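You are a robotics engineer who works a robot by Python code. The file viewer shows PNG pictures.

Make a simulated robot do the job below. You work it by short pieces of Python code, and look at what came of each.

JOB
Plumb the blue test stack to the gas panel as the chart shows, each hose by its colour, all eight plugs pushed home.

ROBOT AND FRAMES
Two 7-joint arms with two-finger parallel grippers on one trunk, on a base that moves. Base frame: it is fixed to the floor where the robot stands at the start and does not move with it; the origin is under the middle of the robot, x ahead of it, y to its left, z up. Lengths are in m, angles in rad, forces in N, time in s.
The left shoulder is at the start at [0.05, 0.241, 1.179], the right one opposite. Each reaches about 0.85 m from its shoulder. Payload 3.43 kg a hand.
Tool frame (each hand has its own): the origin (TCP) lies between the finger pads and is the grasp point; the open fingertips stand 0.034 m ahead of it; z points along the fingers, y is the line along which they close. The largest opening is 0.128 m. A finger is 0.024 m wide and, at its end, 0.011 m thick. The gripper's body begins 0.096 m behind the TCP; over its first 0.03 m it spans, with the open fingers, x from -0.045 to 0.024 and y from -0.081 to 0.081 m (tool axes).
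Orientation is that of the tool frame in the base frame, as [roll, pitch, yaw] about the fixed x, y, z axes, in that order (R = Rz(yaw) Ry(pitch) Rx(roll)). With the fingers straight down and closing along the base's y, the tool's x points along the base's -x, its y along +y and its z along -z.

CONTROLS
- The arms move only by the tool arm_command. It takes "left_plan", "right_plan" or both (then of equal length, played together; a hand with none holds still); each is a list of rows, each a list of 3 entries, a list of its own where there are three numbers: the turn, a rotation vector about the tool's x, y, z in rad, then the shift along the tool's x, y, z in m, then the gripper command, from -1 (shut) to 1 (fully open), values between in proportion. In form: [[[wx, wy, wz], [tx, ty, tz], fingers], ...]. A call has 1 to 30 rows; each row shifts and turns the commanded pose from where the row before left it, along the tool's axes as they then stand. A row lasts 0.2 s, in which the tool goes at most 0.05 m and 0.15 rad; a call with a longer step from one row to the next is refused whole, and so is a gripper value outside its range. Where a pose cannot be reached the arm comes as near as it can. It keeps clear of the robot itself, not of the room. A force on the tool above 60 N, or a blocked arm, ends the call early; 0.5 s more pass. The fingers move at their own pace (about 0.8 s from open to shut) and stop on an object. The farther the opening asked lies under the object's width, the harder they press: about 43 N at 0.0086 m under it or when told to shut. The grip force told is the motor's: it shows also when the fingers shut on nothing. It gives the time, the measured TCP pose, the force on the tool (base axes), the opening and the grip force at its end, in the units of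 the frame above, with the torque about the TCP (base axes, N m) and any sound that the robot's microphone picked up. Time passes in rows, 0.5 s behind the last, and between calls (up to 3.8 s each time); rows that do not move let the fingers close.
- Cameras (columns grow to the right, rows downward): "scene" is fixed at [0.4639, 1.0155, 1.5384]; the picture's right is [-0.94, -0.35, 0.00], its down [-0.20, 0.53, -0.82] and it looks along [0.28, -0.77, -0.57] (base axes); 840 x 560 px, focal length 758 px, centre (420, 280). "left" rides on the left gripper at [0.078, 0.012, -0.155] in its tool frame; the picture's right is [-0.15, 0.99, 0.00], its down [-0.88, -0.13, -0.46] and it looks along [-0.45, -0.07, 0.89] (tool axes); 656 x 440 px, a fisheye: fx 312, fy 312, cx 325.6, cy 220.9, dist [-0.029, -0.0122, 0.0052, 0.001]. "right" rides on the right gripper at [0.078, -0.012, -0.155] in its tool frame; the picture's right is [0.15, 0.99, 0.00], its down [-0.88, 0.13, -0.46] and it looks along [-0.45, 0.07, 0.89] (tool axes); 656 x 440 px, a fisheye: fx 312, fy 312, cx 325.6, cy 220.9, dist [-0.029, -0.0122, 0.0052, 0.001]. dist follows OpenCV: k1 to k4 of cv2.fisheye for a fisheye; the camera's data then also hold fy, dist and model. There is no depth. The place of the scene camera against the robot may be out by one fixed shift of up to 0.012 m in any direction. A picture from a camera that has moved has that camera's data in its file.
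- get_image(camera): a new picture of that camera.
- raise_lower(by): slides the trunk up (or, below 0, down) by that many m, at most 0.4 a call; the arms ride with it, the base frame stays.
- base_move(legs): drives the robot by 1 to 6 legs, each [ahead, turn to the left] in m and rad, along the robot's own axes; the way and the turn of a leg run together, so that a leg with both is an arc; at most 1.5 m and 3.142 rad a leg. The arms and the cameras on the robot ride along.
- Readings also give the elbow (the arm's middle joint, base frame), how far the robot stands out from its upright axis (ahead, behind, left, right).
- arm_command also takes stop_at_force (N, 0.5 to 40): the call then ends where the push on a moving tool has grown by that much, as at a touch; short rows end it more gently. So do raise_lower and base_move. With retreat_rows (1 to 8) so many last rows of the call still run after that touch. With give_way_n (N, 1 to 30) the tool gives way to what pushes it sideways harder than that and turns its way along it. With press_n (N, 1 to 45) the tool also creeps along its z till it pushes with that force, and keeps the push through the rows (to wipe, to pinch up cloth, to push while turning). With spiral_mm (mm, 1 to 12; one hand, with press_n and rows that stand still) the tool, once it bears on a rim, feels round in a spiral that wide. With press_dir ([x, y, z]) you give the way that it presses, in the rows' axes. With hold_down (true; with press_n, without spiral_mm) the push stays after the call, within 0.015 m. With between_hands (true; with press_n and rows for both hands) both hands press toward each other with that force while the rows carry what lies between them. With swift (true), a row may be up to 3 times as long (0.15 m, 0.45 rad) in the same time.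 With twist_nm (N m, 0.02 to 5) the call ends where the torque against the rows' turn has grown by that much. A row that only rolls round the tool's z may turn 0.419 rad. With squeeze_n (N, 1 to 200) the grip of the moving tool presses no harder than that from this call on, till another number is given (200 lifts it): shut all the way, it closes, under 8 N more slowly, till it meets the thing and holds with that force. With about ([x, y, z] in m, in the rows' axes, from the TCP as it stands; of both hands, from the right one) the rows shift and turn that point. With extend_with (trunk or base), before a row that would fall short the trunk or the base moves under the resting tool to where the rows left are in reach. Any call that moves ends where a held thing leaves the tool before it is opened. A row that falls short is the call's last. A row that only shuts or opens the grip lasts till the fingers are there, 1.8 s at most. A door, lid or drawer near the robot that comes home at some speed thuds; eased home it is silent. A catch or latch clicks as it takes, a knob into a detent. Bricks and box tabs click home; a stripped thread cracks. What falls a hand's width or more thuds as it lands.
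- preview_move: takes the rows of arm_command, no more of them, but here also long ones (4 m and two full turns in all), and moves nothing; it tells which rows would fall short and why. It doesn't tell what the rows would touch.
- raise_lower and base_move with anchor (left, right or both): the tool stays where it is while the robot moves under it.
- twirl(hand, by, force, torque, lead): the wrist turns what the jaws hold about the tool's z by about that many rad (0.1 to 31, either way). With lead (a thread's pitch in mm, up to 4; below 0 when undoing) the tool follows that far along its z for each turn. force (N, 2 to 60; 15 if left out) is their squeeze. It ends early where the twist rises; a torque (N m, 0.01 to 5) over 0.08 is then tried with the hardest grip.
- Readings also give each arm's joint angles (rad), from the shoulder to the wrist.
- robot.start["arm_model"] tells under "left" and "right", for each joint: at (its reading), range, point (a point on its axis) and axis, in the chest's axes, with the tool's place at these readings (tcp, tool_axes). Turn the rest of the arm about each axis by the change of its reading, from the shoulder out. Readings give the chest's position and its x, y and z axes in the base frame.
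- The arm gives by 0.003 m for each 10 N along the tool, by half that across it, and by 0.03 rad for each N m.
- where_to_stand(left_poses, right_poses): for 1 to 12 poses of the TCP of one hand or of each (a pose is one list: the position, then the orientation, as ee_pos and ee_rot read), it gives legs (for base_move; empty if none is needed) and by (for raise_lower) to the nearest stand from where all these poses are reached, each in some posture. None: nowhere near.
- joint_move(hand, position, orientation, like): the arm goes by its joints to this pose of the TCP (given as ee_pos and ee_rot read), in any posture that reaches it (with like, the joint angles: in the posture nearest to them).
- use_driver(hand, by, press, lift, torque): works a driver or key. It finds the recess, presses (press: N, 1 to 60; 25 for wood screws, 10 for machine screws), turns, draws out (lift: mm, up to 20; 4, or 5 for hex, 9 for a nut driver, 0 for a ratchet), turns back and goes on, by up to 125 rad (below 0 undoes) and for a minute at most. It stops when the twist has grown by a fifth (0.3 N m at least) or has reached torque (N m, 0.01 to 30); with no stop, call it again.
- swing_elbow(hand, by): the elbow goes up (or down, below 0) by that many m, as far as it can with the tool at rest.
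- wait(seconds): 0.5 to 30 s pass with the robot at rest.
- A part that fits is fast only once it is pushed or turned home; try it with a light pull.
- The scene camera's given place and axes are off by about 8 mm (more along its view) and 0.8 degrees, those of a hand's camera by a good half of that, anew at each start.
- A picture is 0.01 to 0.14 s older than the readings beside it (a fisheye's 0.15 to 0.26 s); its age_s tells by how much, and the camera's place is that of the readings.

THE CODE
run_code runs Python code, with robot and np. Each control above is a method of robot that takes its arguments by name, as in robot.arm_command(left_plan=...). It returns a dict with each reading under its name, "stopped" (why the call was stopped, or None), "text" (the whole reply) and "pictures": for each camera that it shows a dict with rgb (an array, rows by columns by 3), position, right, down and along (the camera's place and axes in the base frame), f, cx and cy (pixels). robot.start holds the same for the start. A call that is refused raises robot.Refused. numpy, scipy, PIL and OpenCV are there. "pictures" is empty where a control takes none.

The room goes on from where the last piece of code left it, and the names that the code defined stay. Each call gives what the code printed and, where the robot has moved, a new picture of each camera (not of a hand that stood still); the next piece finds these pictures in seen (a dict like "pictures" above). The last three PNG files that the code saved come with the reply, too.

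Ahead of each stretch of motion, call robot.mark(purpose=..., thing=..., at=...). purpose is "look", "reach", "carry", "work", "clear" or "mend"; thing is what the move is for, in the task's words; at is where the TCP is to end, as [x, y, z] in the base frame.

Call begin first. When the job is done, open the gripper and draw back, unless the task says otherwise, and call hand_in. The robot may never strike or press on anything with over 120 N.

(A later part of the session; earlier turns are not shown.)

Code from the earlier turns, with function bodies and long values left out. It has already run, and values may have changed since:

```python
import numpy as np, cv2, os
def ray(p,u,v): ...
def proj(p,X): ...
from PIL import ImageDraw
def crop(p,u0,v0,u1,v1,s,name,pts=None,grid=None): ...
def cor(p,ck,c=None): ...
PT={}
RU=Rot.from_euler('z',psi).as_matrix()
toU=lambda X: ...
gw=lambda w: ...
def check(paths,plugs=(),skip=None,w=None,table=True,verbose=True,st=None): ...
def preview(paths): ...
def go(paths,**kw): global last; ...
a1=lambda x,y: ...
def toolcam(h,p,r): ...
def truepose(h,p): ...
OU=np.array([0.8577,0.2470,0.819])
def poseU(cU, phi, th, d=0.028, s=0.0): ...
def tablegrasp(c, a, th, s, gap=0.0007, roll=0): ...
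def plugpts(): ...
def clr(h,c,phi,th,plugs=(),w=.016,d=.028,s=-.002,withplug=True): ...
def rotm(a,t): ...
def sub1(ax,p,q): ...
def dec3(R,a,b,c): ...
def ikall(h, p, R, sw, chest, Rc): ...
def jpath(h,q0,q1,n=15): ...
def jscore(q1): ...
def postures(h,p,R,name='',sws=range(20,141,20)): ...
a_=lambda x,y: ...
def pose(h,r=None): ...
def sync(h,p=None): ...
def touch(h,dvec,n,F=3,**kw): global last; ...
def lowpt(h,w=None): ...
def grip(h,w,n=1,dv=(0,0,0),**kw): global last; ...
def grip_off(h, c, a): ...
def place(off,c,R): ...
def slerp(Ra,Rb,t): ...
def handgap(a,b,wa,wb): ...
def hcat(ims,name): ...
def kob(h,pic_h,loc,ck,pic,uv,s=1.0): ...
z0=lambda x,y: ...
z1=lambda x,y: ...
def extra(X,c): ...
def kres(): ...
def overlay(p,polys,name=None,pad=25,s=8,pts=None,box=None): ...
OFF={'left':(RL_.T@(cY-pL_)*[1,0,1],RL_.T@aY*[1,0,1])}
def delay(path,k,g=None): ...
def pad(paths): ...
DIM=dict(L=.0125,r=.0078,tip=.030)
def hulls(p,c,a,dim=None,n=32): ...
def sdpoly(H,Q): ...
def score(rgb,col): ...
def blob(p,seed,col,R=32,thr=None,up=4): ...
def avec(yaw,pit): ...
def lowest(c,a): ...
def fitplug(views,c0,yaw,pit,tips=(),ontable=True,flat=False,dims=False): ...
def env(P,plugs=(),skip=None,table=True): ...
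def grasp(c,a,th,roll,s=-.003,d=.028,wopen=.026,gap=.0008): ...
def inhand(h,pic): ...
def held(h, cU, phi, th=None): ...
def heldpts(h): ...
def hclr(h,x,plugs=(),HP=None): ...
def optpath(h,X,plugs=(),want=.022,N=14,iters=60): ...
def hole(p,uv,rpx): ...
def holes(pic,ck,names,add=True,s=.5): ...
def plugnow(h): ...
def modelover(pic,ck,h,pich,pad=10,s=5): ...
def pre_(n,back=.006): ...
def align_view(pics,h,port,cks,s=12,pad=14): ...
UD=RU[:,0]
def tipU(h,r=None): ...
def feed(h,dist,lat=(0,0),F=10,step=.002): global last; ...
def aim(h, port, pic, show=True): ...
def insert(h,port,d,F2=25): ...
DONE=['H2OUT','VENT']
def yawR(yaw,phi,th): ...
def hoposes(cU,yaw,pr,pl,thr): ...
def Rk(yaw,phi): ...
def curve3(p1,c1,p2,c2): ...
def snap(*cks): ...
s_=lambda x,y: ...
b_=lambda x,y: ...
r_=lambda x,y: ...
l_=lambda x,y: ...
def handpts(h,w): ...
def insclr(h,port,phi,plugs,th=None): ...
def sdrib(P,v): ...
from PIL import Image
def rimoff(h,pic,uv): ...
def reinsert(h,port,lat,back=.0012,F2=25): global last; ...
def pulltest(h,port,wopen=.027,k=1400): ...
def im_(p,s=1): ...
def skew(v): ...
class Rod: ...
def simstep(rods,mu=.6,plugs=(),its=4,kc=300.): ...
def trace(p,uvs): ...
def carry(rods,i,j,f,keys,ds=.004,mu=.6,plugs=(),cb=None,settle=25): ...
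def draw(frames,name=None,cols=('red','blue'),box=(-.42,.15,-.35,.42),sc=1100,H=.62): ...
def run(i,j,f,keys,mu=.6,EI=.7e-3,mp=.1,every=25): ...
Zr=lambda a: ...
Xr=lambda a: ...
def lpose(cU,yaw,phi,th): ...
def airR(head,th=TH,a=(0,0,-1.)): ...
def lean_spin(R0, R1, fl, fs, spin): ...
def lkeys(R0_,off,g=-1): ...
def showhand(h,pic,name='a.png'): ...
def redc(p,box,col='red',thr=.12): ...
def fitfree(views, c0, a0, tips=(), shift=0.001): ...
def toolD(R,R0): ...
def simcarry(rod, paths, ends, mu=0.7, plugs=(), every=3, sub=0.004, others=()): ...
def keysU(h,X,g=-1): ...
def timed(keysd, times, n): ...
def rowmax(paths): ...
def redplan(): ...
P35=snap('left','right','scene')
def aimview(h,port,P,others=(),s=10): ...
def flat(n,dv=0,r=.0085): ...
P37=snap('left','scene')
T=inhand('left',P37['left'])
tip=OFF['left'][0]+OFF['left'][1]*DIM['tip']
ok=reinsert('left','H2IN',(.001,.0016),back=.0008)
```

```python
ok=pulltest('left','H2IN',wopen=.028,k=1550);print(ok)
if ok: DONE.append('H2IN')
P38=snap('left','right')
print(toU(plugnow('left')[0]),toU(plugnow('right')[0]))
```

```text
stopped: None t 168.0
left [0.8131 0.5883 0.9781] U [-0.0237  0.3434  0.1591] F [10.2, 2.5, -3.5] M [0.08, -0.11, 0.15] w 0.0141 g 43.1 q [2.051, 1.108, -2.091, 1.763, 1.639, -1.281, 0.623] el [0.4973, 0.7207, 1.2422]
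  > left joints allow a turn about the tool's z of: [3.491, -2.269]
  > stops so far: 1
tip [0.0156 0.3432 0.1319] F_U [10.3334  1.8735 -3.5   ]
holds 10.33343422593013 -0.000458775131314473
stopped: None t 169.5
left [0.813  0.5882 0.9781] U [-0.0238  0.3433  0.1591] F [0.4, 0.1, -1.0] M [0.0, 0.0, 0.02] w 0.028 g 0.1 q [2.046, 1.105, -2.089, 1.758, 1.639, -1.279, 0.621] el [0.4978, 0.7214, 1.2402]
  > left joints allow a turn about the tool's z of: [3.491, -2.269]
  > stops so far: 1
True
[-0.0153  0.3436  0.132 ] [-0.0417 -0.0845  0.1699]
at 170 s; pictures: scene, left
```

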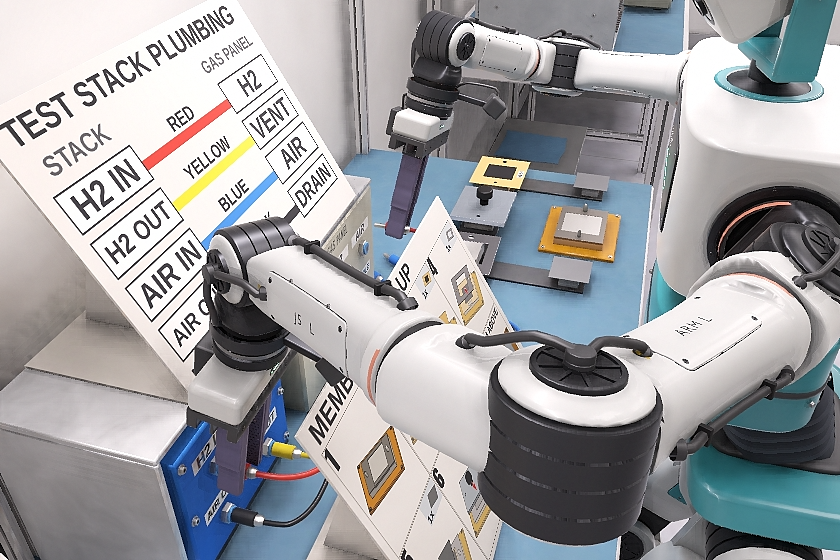

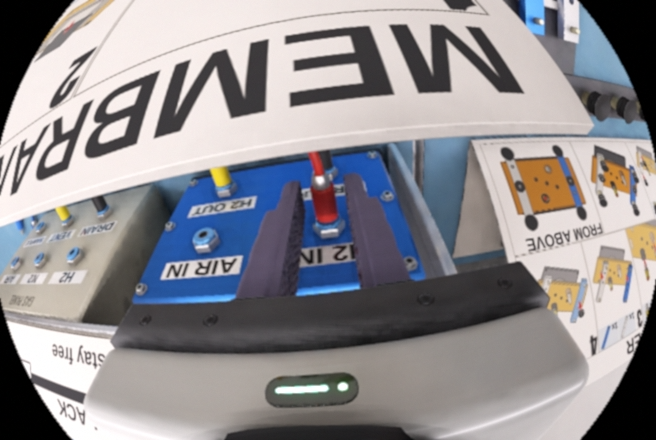

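```python
pl,Rl=pose('left');gl=gw(.028)
KL=[(pl-Rl[:,2]*.024,Rl,gl),(*held('left',[-.033,.325,.20],7,7),gl),(*held('left',[-.035,.285,.235],18,5),gl)]
KR=keysU('right',[[-.04,-.01,.165,-6,8],[-.038,.06,.148,-1,8.5],[*pre_('H2',.0045),0,9.5]])
paths=timed({'left':[(pl,Rl,gl)]+KL,'right':[(*pose('right'),-1)]+KR},{'left':[0,.25,.65,1],'right':[0,.4,.8,1]},11)
print(rowmax(paths));check({'left':paths['left']},DONE,skip='H2IN',verbose=False);check({'right':paths['right']},DONE,skip='H2',w=.015);preview(paths)
print('gap',min(handgap(a,b,.028,.015) for a,b in zip(paths['left'],paths['right'])))
```

```text
{'left': (np.float64(0.064), np.float64(0.016)), 'right': (np.float64(0.046), np.float64(0.022))}
left min body 0.030 fing 0.003 arm 0.075 ikerr 0.0000 end q [ 2.13  1.08 -1.94  1.6   2.06 -1.47  0.51] elbow [0.4967 0.717  1.2612]
r 0 [-0.049 -0.091  0.195] body 0.050 card fing 0.038 ports arm 0.148 card e 0.000 [ 1.36  0.55 -1.11  1.81  1.4  -1.64  1.19]
r 1 [-0.049 -0.082  0.195] body 0.047 card fing 0.037 ports arm 0.141 card e 0.000 [ 1.37  0.51 -1.13  1.78  1.39 -1.65  1.21]
r 2 [-0.048 -0.063  0.194] body 0.042 card fing 0.036 ports arm 0.128 card e 0.000 [ 1.4   0.42 -1.16  1.72  1.38 -1.69  1.23]
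r 3 [-0.048 -0.041  0.193] body 0.039 card fing 0.040 ports arm 0.117 card e 0.000 [ 1.43  0.33 -1.19  1.66  1.36 -1.72  1.25]
r 4 [-0.047 -0.02   0.192] body 0.038 card fing 0.036 ports arm 0.106 card e 0.000 [ 1.45  0.25 -1.22  1.59  1.35 -1.74  1.27]
r 5 [-0.046  0.     0.19 ] body 0.036 card fing 0.033 ports arm 0.097 card e 0.000 [ 1.47  0.17 -1.25  1.52  1.34 -1.75  1.28]
r 6 [-0.046  0.022  0.186] body 0.035 card fing 0.031 ports arm 0.085 card e 0.000 [ 1.48  0.09 -1.27  1.44  1.32 -1.75  1.29]
r 7 [-0.046  0.042  0.181] body 0.033 card fing 0.034 ports arm 0.076 card e 0.000 [ 1.49  0.01 -1.3   1.37  1.3  -1.75  1.29]
r 8 [-0.045  0.059  0.175] body 0.033 card fing 0.040 unit arm 0.068 card e 0.000 [ 1.5  -0.05 -1.32  1.3   1.29 -1.74  1.29]
r 9 [-0.044  0.072  0.166] body 0.032 card fing 0.039 unit arm 0.058 card e 0.000 [ 1.49 -0.09 -1.34  1.25  1.27 -1.72  1.28]
r 10 [-0.043  0.078  0.16 ] body 0.030 card fing 0.037 unit arm 0.052 card e 0.000 [ 1.49 -0.12 -1.35  1.23  1.26 -1.71  1.28]
r 11 [-0.042  0.08   0.157] body 0.028 card fing 0.037 unit arm 0.049 card e 0.000 [ 1.48 -0.12 -1.36  1.22  1.25 -1.7   1.28]
right min body 0.028 fing 0.031 arm 0.049 ikerr 0.0000 end q [ 1.48 -0.12 -1.36  1.22  1.25 -1.7   1.28] elbow [0.6925 0.0364 1.1585]
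11 rows: every row is in reach
gap 0.1032293043009085
at 170 s; pictures: scene
```

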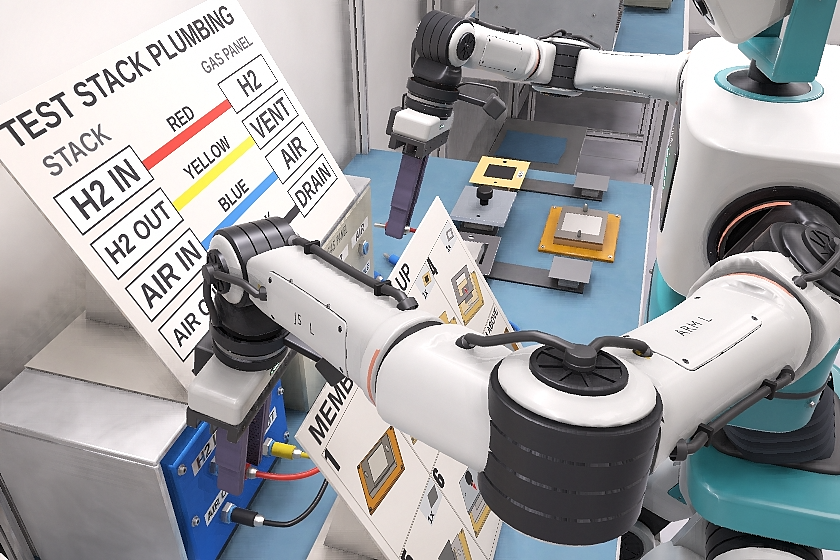

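```python
robot.mark(purpose='carry',thing='red hose plug to H2',at=paths['right'][-1][0].tolist())
r=go(paths);P39=snap('left','right','scene')
d=aimview('right','H2',P39,['left'])
```

```text
stopped: None t 172.3
left [0.7938 0.5369 1.0808] U [-0.0461  0.2933  0.2618] F [-0.1, 0.6, -0.5] M [0.01, -0.02, 0.01] w 0.028 g 0.1 q [2.135, 1.087, -1.93, 1.609, 2.063, -1.485, 0.522] el [0.495, 0.7174, 1.2613]
right [0.8093 0.3237 0.9756] U [-0.0436  0.0795  0.1566] F [1.2, -0.7, 0.5] M [-0.02, 0.0, 0.01] w 0.0144 g 42.4 q [1.477, -0.122, -1.349, 1.23, 1.241, -1.709, 1.281] el [0.6923, 0.0342, 1.1541]
  > left joints allow a turn about the tool's z of: [3.491, -2.618]
  > right joints allow a turn about the tool's z of: [1.745, -4.189]
  > stops so far: 1
left err [-0.0051 -0.0009 -0.0003] [ 0.002  0.006 -0.004]
right err [-0.0012 -0.0009 -0.0004] [0.003 0.001 0.006]
pixel [313.7 253.3] model [316.7 251.7] prior [0.005  0.0004 0.0005] fused [ 0.0059 -0.0011  0.0012] axis [ 1.      0.0039 -0.0079]
right tip U [-0.0053  0.0799  0.1307] port U [-0.0007  0.0803  0.1309] axis [ 1.      0.0039 -0.0079]
box 174 140 10
at 172 s; pictures: scene, right, left, a.png
```

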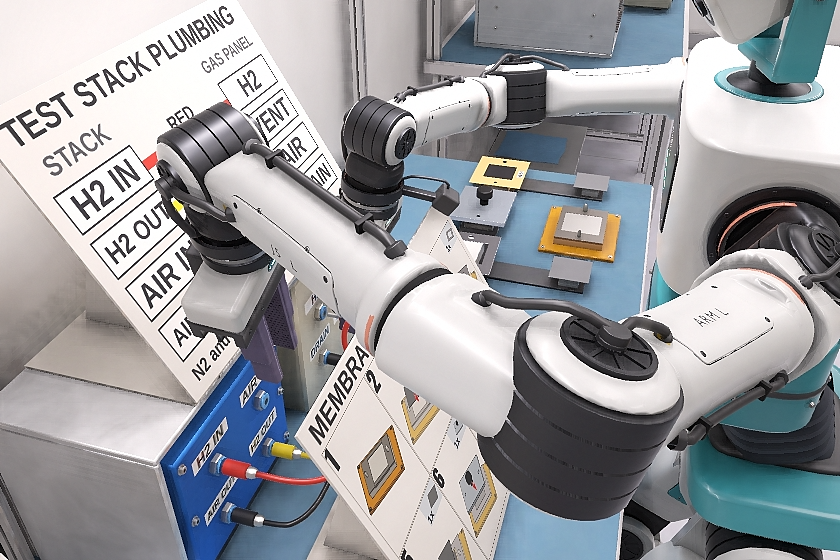

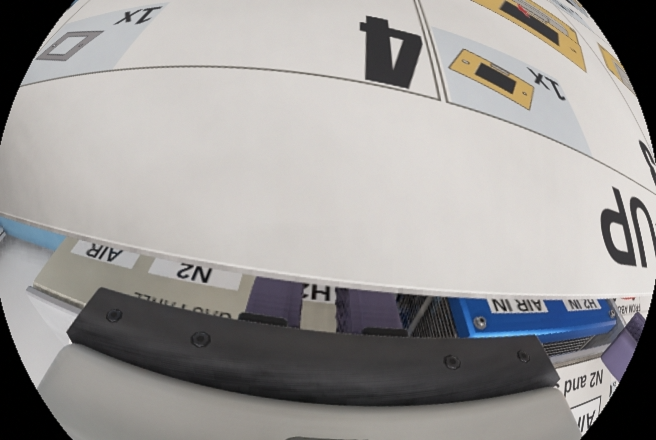

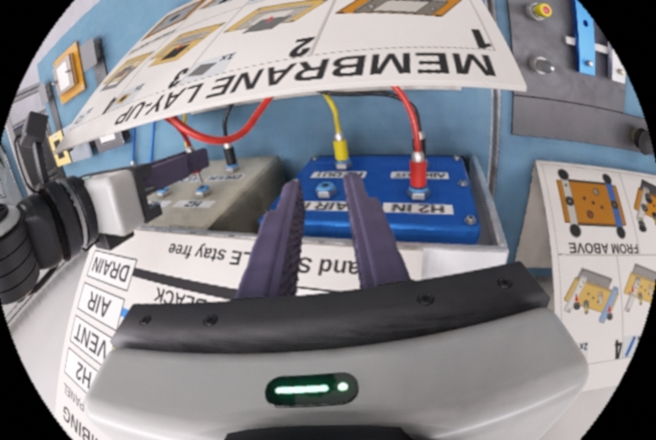

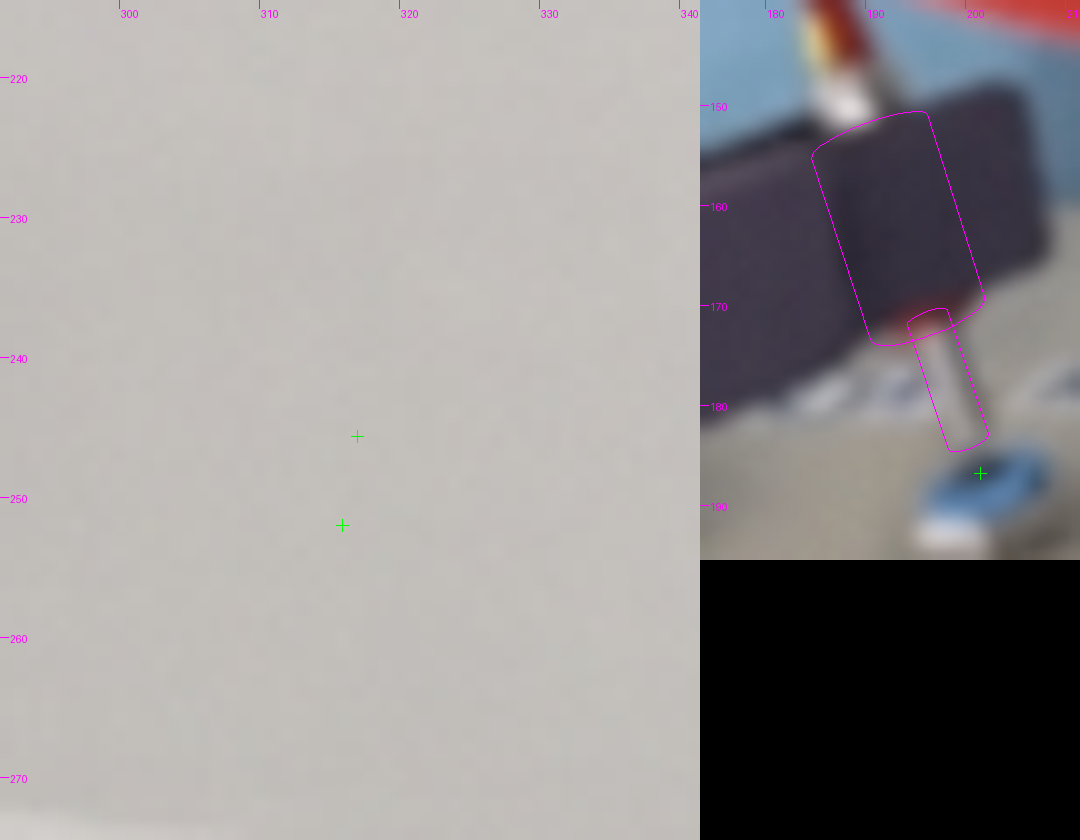

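```python
def rect(p,v0,v1,w0,w1,u=.012,sc=4000):
    vv,ww=np.meshgrid(np.arange(v1,v0,-1/sc),np.arange(w1,w0,-1/sc));X=np.stack([np.full(vv.size,u),vv.ravel(),ww.ravel()],1)@RU.T+OU
    uv=proj(p,X).astype(np.float32).reshape(*vv.shape,2);im=Image.fromarray(cv2.remap(p['rgb'],uv[...,0],uv[...,1],cv2.INTER_CUBIC));d=ImageDraw.Draw(im)
    for v in np.arange(np.ceil(v0*100)/100,v1,.01): d.line([((v1-v)*sc,0),((v1-v)*sc,10)],fill='magenta');d.text(((v1-v)*sc+2,10),'%d'%round(v*1000),fill='magenta')
    return im
R39=cor(P39['right'],'right');R38=cor(P38['right'],'right');L35=cor(P35['left'],'left')
ims=[rect(p,-.12,.125,.11,.19,sc=6000) for p in(R39,R38,L35)]
o=Image.new('RGB',(ims[0].width,ims[0].height*3));[o.paste(m,(0,i*m.height)) for i,m in enumerate(ims)];o.save('a.png')
for nm,p in(('R38',R38),('L35',L35)):
    for n in('N2','H2'):
        uv=hole(p,proj(p,PT[n]),3.5);o_,r_=ray(p,*uv);X=toU(o_+r_*((PT[n]-o_)@UD/(r_@UD)));print(nm,n,uv.round(1),X-toU(PT[n]))
```

```text
R38 N2 [399.4 220.7] [ 0.     -0.0012  0.0011]
R38 H2 [466.8 218.3] [ 0.     -0.002   0.0012]
L35 N2 [319.4 205.7] [ 0.     -0.0034 -0.0082]
L35 H2 [412.3 209.5] [-0.     -0.0006  0.0001]
at 172 s; pictures: a.png
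```

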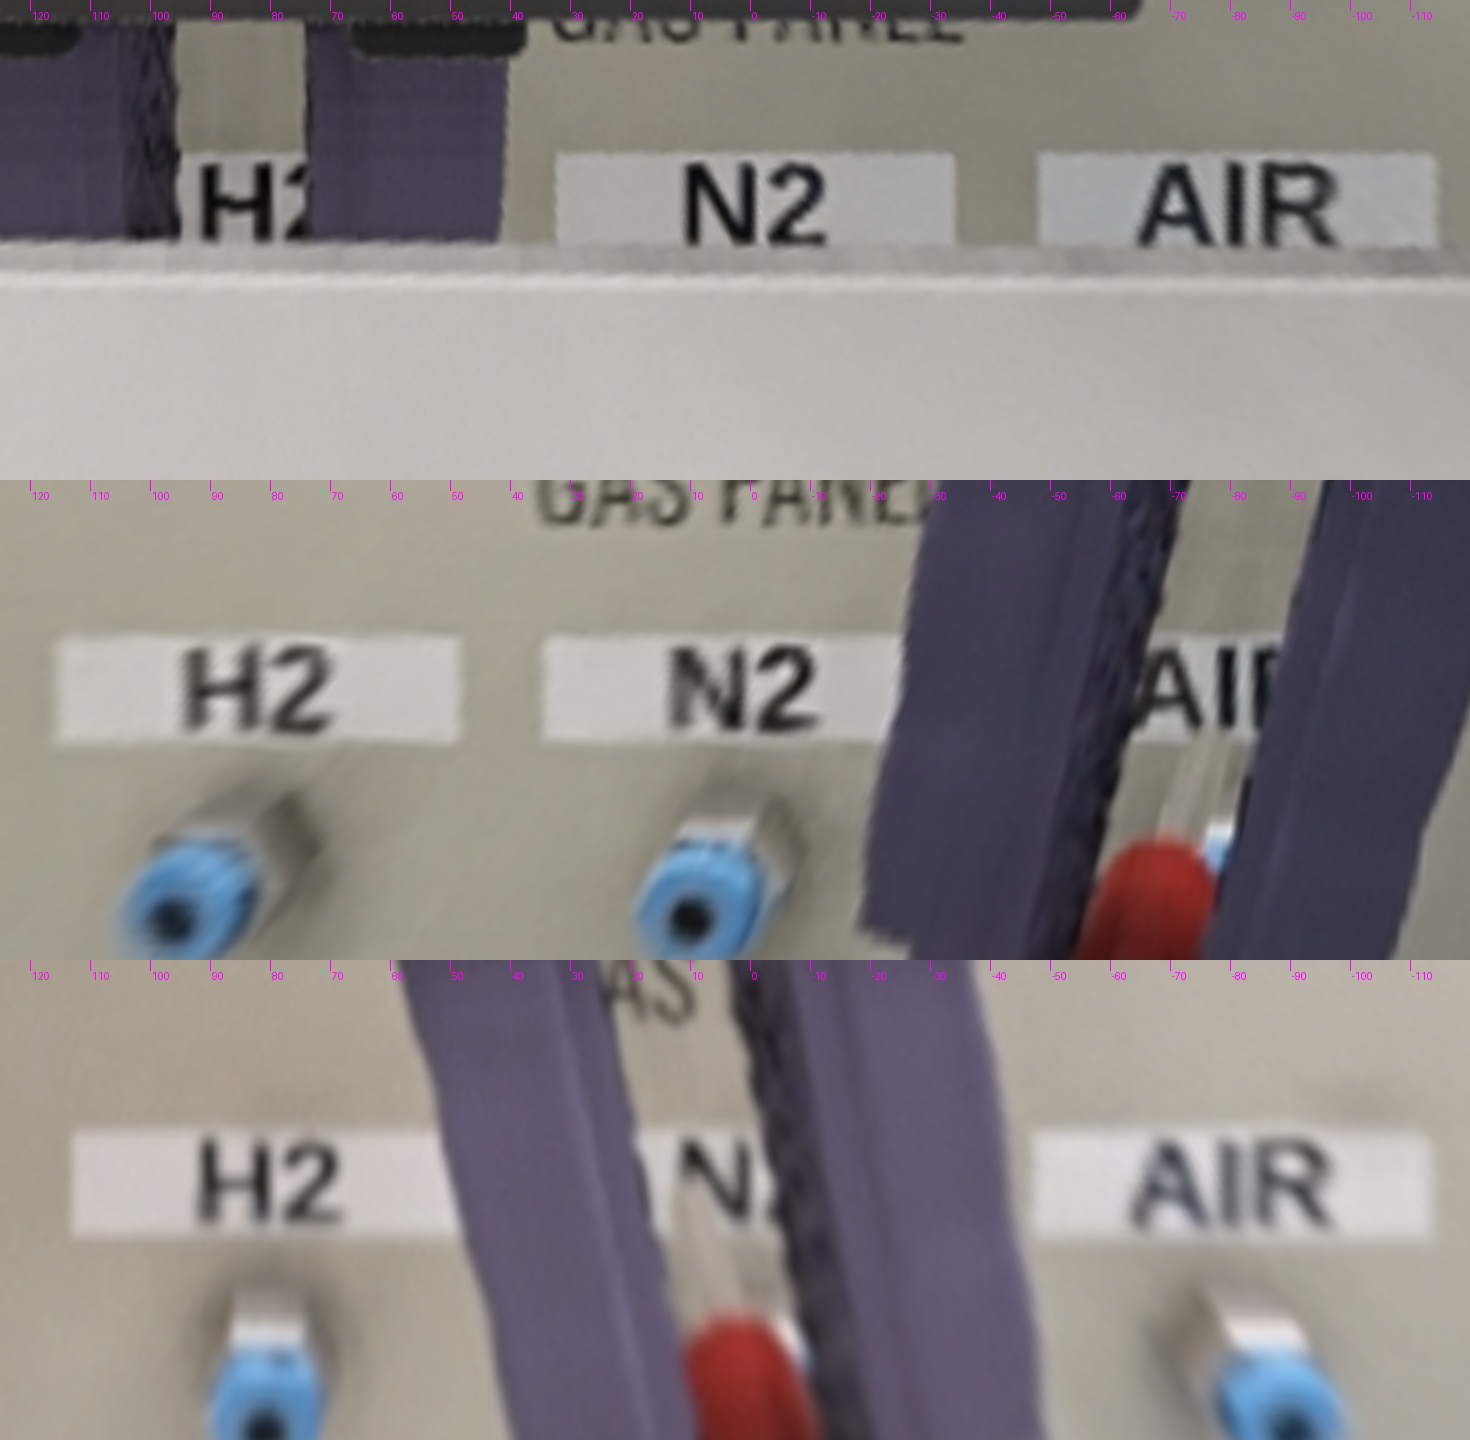

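```python
ok=insert('right','H2',np.array([0.0047,-0.0002,-0.0001]));print(ok)
```

```text
stopped: None t 173.9
right [0.8232 0.3257 0.9745] U [-0.0296  0.0807  0.1555] F [-2.4, -1.9, -0.3] M [-0.04, 0.08, -0.11] w 0.0144 g 43.0 q [1.485, -0.145, -1.346, 1.145, 1.239, -1.7, 1.225] el [0.6917, 0.044, 1.1586]
  > right joints allow a turn about the tool's z of: [1.92, -4.189]
  > stops so far: 1
tip [0.0076 0.0806 0.1289] F_U [-2.5114 -1.7502 -0.3   ]
stopped: None t 175.7
right [0.831  0.3262 0.9761] U [-0.0218  0.0807  0.1571] F [-22.3, -8.4, 3.4] M [-0.21, 0.23, -0.23] w 0.0144 g 43.2 q [1.492, -0.173, -1.342, 1.058, 1.244, -1.693, 1.168] el [0.6866, 0.05, 1.162]
  > right joints allow a turn about the tool's z of: [1.92, -4.189]
  > heard: snap
  > stops so far: 1
tip [0.0151 0.0807 0.13  ] F_U [-22.7706  -7.0249   3.4   ]
True
at 176 s; pictures: scene, right
```

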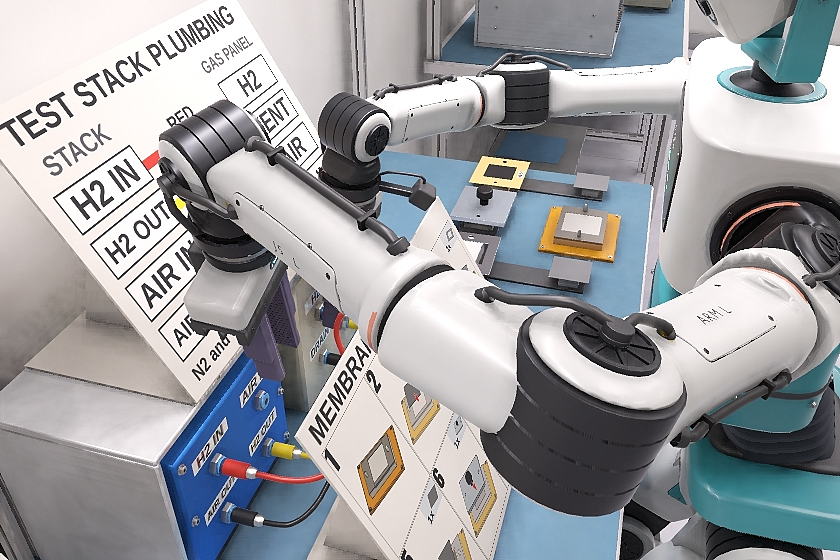

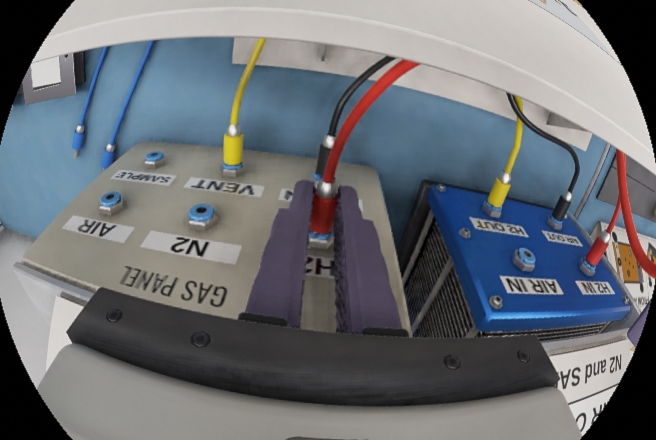

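```python
ok=pulltest('right','H2',wopen=.028,k=1400);print(ok)
if ok: DONE.append('H2')
P40=snap('left','right','scene')
im_(P40['left'],2).save('a.png');im_(P40['right'],2).save('b.png')
```

```text
stopped: None t 177.8
right [0.8242 0.3255 0.975 ] U [-0.0287  0.0804  0.156 ] F [3.1, 0.2, 0.4] M [-0.03, -0.09, -0.03] w 0.0144 g 42.5 q [1.478, -0.14, -1.34, 1.164, 1.222, -1.7, 1.234] el [0.6926, 0.0392, 1.1563]
  > right joints allow a turn about the tool's z of: [1.92, -4.189]
  > stops so far: 1
tip [0.009  0.0805 0.1299] F_U [3.1064 0.0106 0.4   ]
NOT SURE 3.1064266735735226 -0.0061386144974076295
False
at 178 s; pictures: scene, right, a.png, b.png
```

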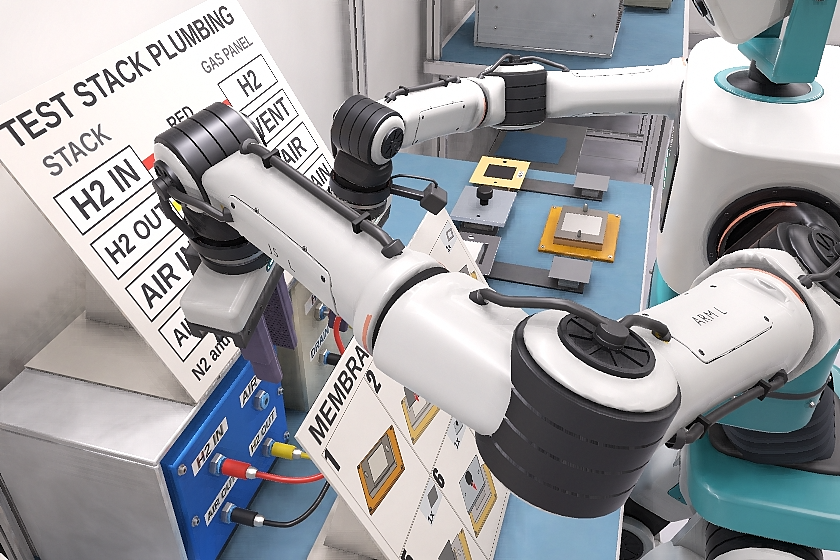

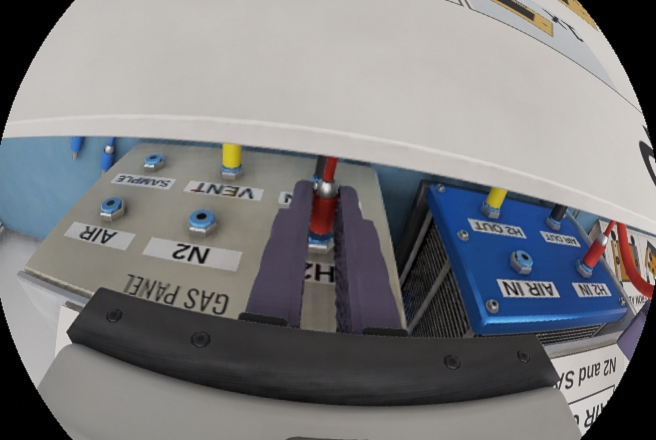

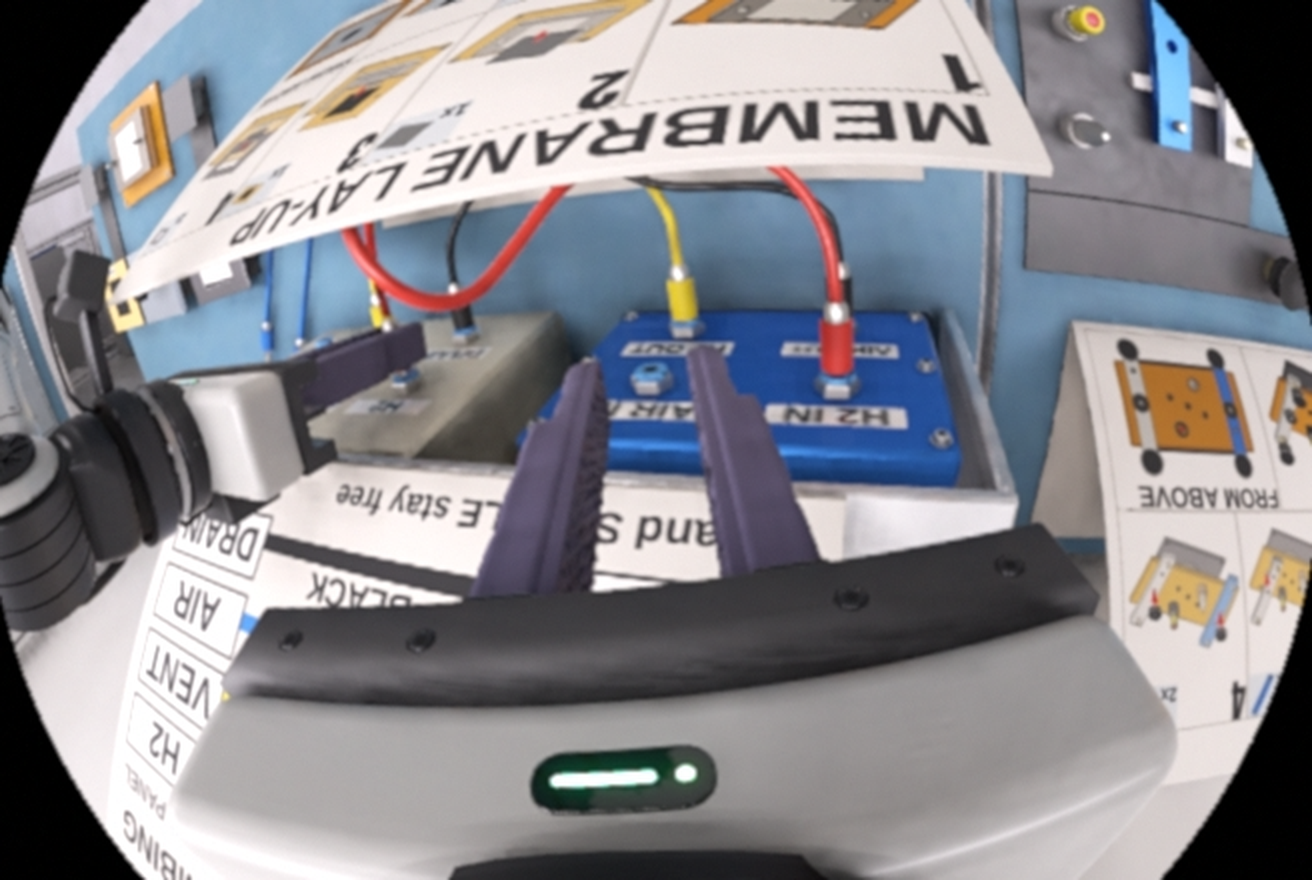

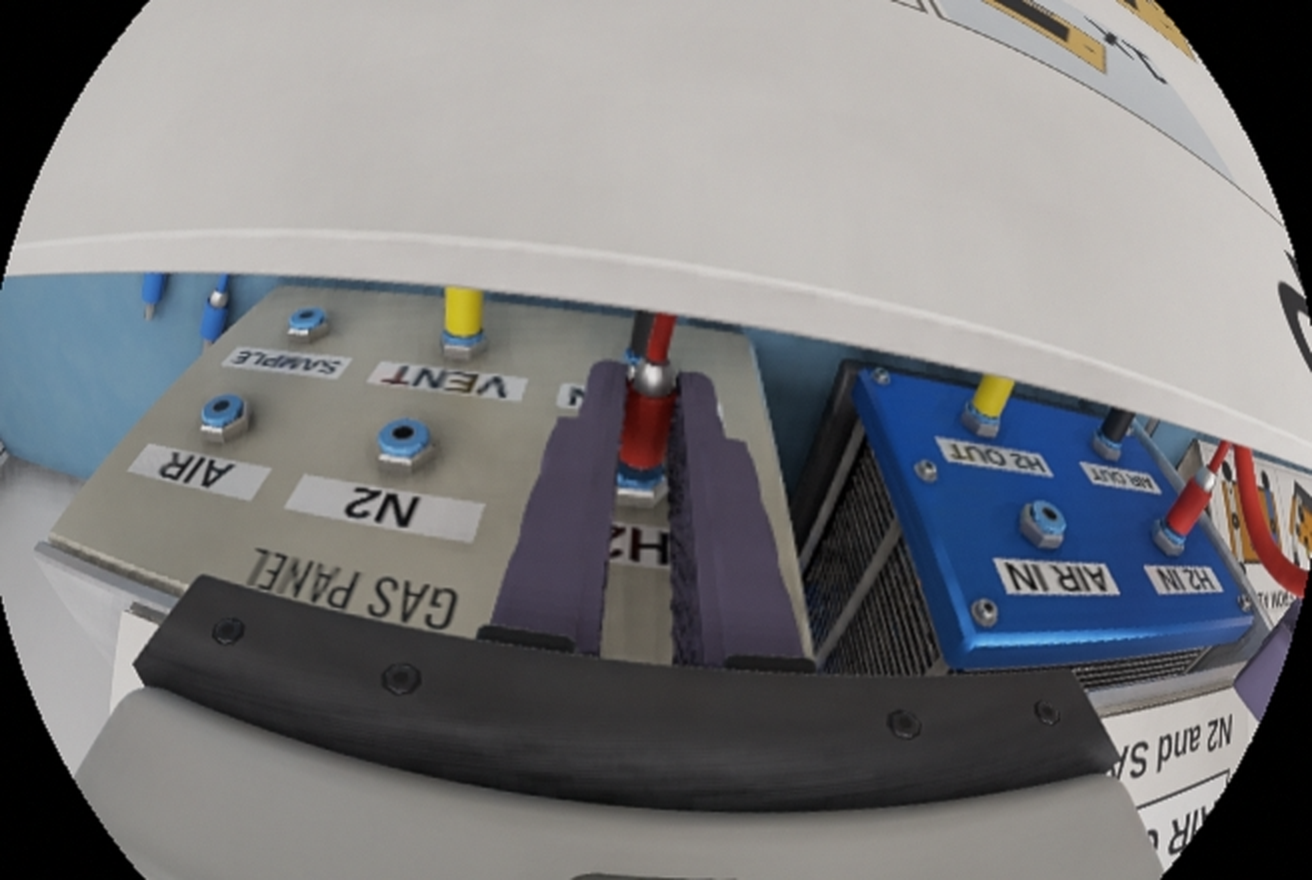

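```python
robot.mark(purpose='mend',thing='red plug in H2, draw clear',at=(pose('right')[0]-UD*.016).tolist())
r=feed('right',-.0165,F=10,step=.004)
P41=snap('left','right')
hcat(align_view(P41,'right','H2',['left'],s=14,pad=10),'a.png')
```

```text
stopped: None t 179.1
right [0.8044 0.3245 0.9747] U [-0.0485  0.0806  0.1557] F [0.6, 0.3, -1.0] M [0.01, -0.02, -0.01] w 0.0144 g 43.4 q [1.471, -0.119, -1.354, 1.25, 1.241, -1.709, 1.299] el [0.6942, 0.0342, 1.1566]
  > right joints allow a turn about the tool's z of: [1.92, -4.189]
  > heard: pop
  > stops so far: 1
tip [-0.0111  0.0809  0.1293] F_U [ 0.6172  0.2629 -1.    ]
right tip U [-0.0092  0.0808  0.1293] port U [-0.0007  0.0803  0.1309] axis [ 1.      0.0046 -0.0084]
box 174 136 14
at 179 s; pictures: scene, right, a.png
```

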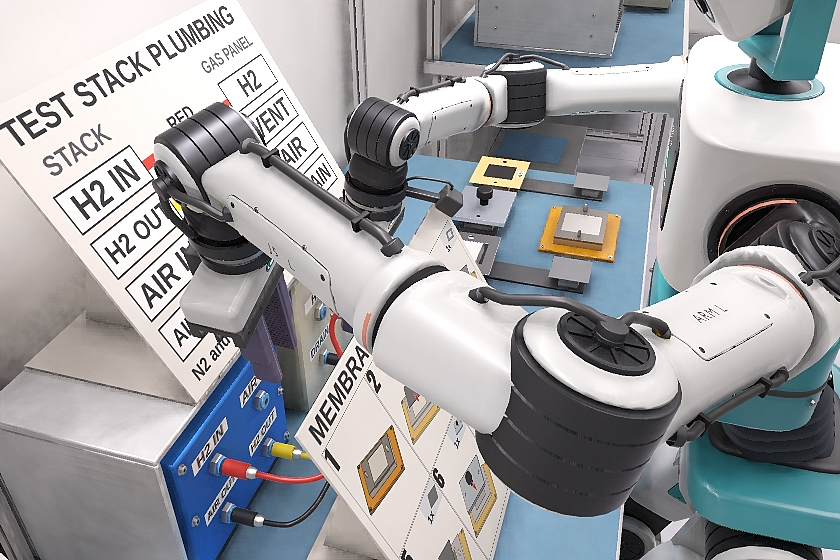

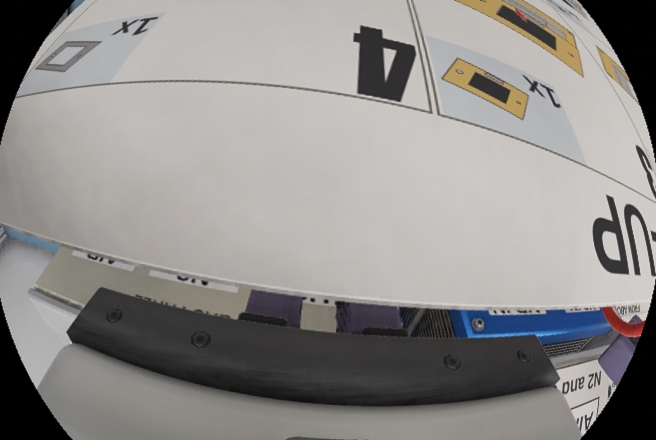

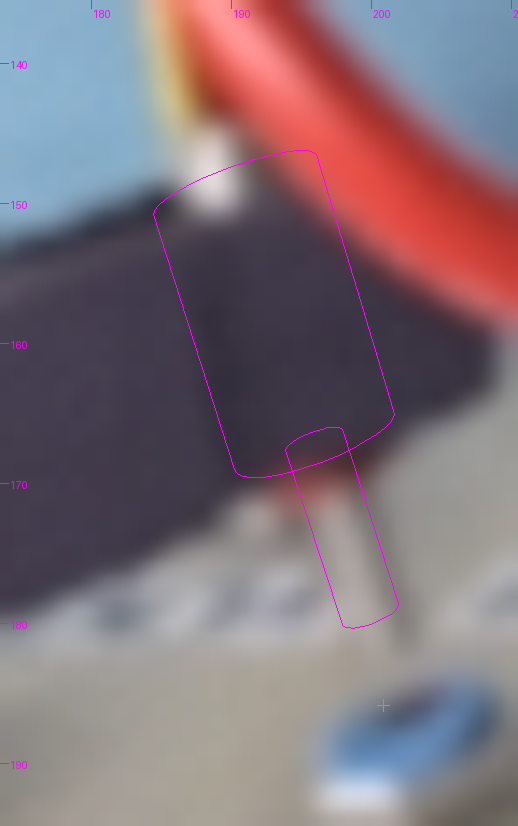

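```python
robot.mark(purpose='work',thing='red plug into H2',at=(pose('right')[0]+UD*.0245).tolist())
r=feed('right',.0165,F=6,step=.003)
if not(r['stopped'] and tipU('right')[0]<.003):
    r=feed('right',.0175-tipU('right')[0]+.0125,F=28,step=.0025)
```

```text
stopped: stopped in row 6 (right hand): the force on the tool changed by as much as was asked; the commanded pose now lies on the row's line, as far along as the tool got t 180.9
right [0.8159 0.3257 0.9747] U [-0.0369  0.0811  0.1557] F [-1.0, -2.9, 1.9] M [-0.04, -0.07, -0.08] w 0.0144 g 43.0 q [1.477, -0.133, -1.351, 1.192, 1.234, -1.7, 1.26] el [0.6917, 0.0391, 1.1557]
  > right joints allow a turn about the tool's z of: [1.92, -4.189]
  > stops so far: 1
  > stopped in row 6 (right hand): the force on the tool changed by as much as was asked; the commanded pose now lies on the row's line, as far along as the tool got
tip [0.0005 0.0812 0.1293] F_U [-1.1749 -2.8336  1.9   ]
at 181 s; pictures: scene, right
```

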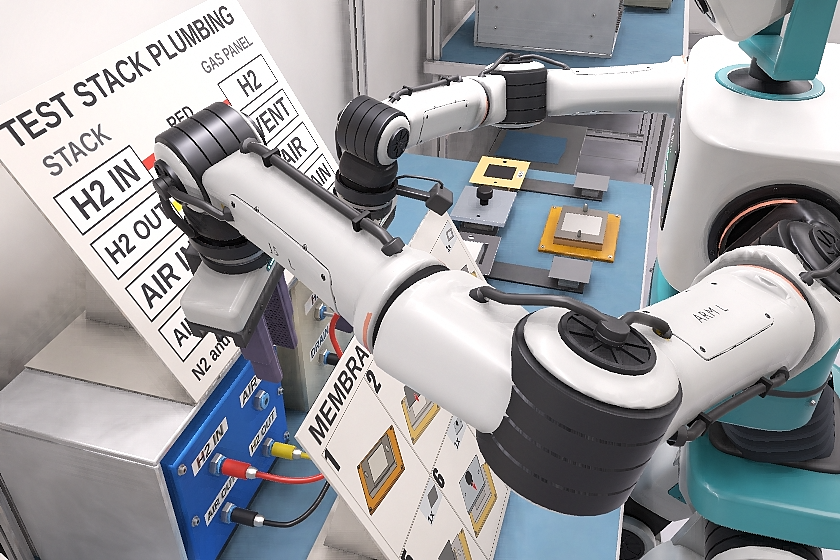

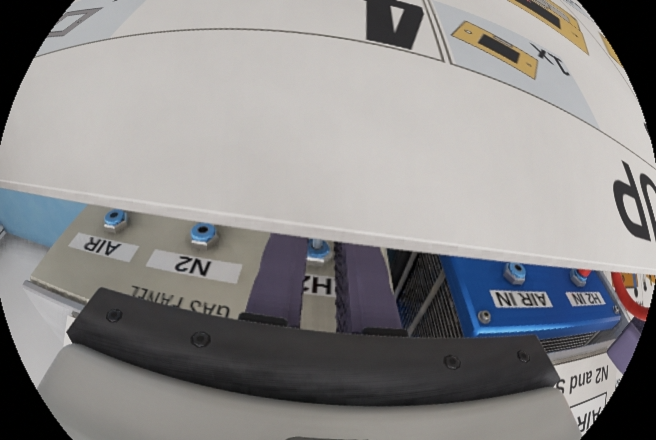

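```python
robot.mark(purpose='work',thing='red plug into H2',at=(pose('right')[0]+UD*.016).tolist())
r=feed('right',.0175-tipU('right')[0]+.0135,lat=(-.0007,.0005),F=28,step=.0025)
P42=snap('right');crop(P42['right'],295,175,350,260,10,'a.png')
```

```text
stopped: stopped in row 13 (right hand): the force on the tool changed by as much as was asked; the commanded pose now lies on the row's line, as far along as the tool got t 184.2
right [0.8329 0.3262 0.9753] U [-0.0199  0.0806  0.1563] F [-6.5, -3.3, 2.6] M [-0.05, 0.0, -0.09] w 0.0144 g 42.9 q [1.482, -0.162, -1.34, 1.086, 1.234, -1.691, 1.18] el [0.6917, 0.0484, 1.1594]
  > right joints allow a turn about the tool's z of: [1.92, -4.189]
  > heard: snap
  > stops so far: 1
  > stopped in row 13 (right hand): the force on the tool changed by as much as was asked; the commanded pose now lies on the row's line, as far along as the tool got
tip [0.0171 0.0808 0.1294] F_U [-6.6891 -2.8976  2.6   ]
at 184 s; pictures: scene, right, a.png
```

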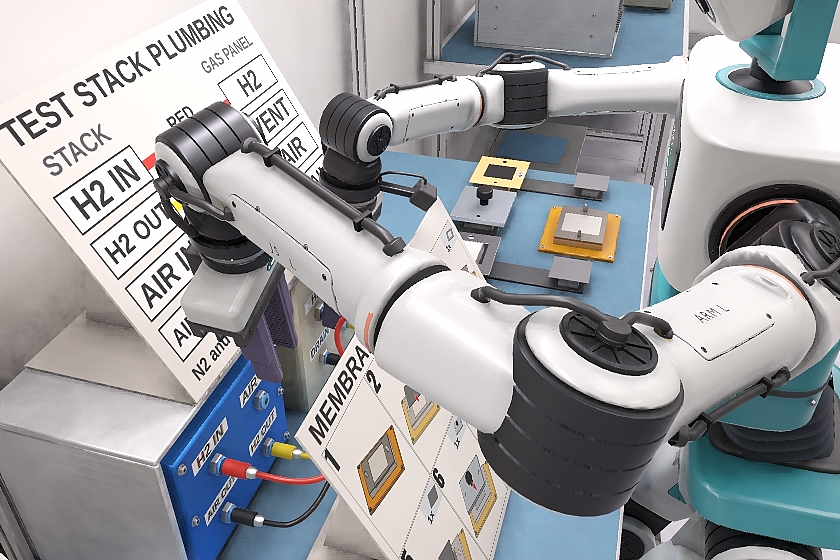

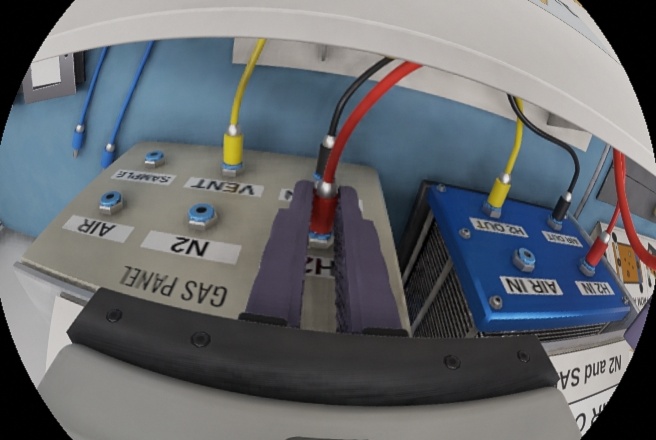

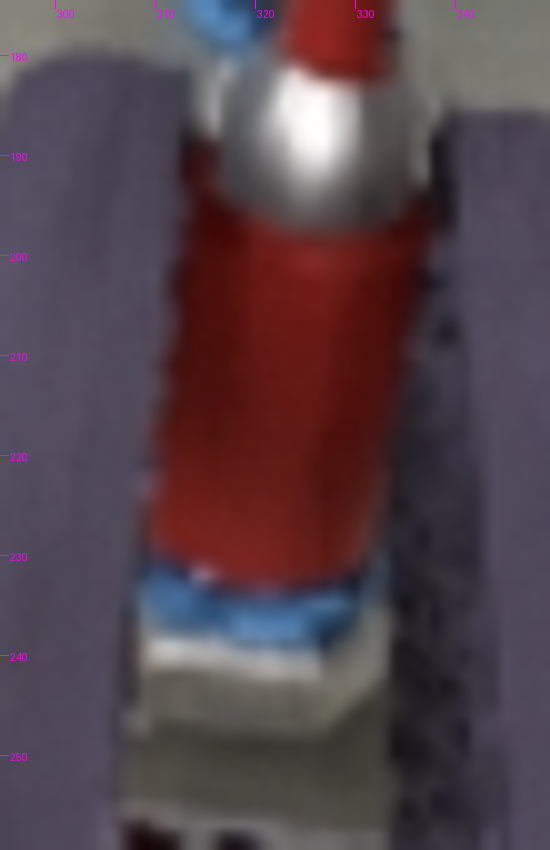

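```python
robot.mark(purpose='work',thing='plug in H2, light pull',at=pose('right')[0].tolist())
u0=tipU('right')[0];r=feed('right',-(6.7+8)/1750,F=17,step=.003);P43=snap('right');print(tipU('right')[0]-u0)
hcat([crop(P42['right'],295,175,350,260,9,'/tmp/t.bmp'),crop(P43['right'],295,175,350,260,9,'/tmp/t.bmp')],'a.png')
```

```text
stopped: None t 185.2
right [0.8313 0.3242 0.9744] U [-0.0216  0.0787  0.1554] F [9.5, 1.4, -0.6] M [0.04, -0.22, 0.03] w 0.0144 g 43.1 q [1.475, -0.141, -1.342, 1.145, 1.211, -1.684, 1.216] el [0.6933, 0.0419, 1.1579]
  > right joints allow a turn about the tool's z of: [1.92, -4.189]
  > stops so far: 1
tip [0.0161 0.0789 0.1295] F_U [ 9.5677  0.8183 -0.6   ]
0.0013655263705467154
at 185 s; pictures: scene, a.png
```

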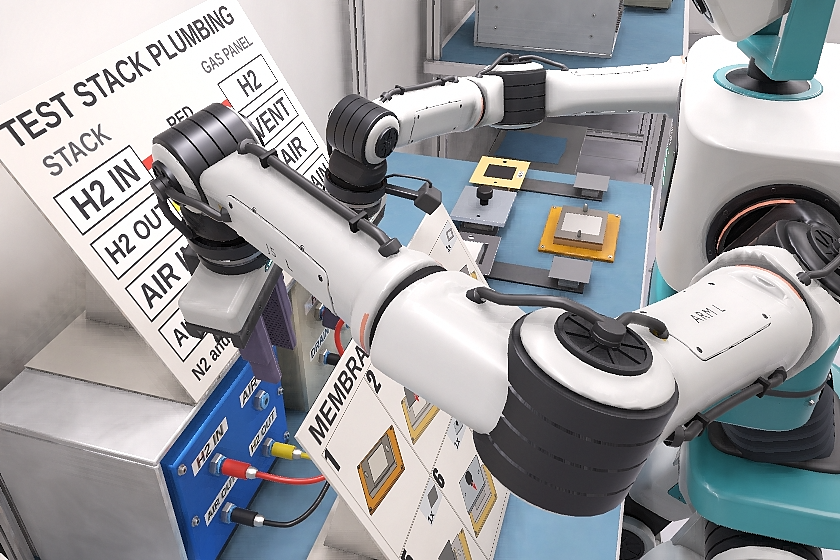

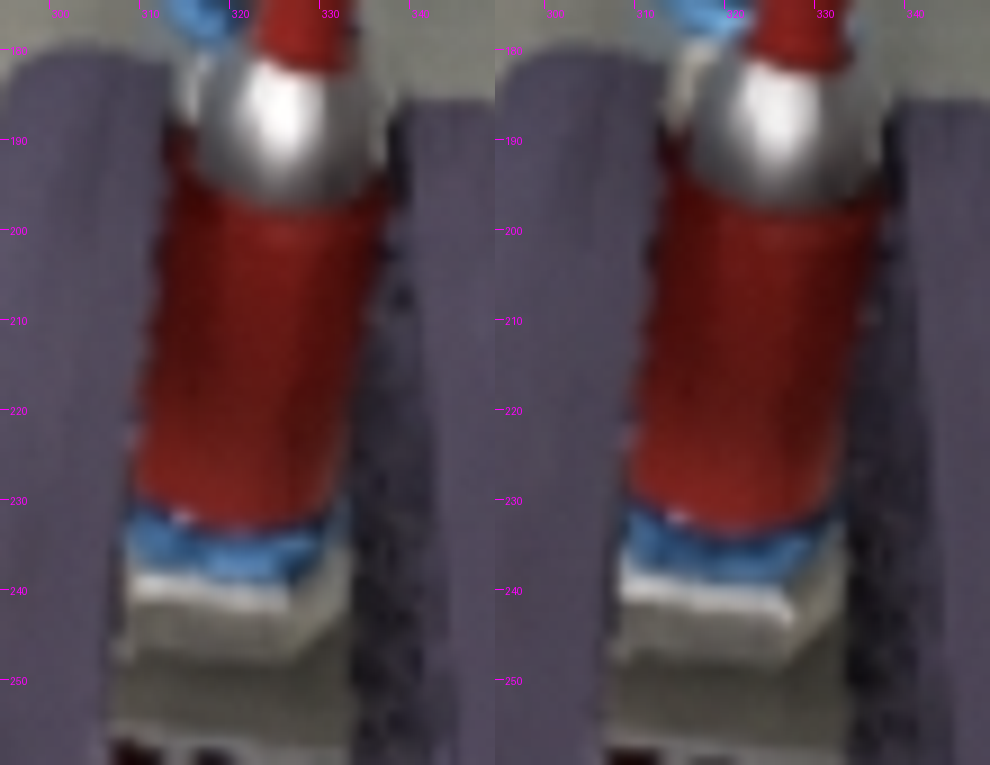

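```python
robot.mark(purpose='clear',thing='plug in H2',at=pose('right')[0].tolist());grip('right',.028);DONE.append('H2')
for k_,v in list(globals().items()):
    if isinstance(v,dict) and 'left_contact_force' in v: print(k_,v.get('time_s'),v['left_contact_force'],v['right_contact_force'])
import linecache
names=[k for k in linecache.cache if str(k).startswith('code')];print(len(names))
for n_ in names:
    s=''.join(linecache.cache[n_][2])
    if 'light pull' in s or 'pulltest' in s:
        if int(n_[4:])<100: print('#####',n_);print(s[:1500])
```

```text
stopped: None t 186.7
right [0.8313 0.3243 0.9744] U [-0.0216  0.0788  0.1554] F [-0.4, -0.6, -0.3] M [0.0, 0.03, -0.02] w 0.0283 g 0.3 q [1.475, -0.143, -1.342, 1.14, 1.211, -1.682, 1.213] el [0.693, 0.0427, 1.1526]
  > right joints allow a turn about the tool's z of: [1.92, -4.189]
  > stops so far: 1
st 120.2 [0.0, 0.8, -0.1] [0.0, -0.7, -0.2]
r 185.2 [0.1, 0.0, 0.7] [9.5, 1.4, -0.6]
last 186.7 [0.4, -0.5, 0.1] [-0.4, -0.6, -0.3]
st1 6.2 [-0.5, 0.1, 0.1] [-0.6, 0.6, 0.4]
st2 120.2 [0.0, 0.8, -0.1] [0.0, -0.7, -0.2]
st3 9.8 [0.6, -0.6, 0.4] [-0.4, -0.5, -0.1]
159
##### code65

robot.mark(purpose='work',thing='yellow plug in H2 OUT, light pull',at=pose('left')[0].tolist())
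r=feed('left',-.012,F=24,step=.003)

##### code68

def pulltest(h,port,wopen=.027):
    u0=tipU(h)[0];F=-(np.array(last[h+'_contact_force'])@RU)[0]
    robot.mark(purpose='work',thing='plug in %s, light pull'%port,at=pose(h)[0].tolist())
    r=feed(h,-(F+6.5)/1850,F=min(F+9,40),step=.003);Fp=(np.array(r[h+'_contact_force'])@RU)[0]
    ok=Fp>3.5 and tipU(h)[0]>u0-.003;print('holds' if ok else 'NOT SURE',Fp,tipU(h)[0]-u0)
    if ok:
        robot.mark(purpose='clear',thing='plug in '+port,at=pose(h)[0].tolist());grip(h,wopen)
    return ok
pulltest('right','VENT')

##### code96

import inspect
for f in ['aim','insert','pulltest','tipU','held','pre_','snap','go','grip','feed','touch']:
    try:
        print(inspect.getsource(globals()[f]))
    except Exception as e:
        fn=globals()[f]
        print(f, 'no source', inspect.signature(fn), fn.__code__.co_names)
at 187 s; pictures: scene, right
```

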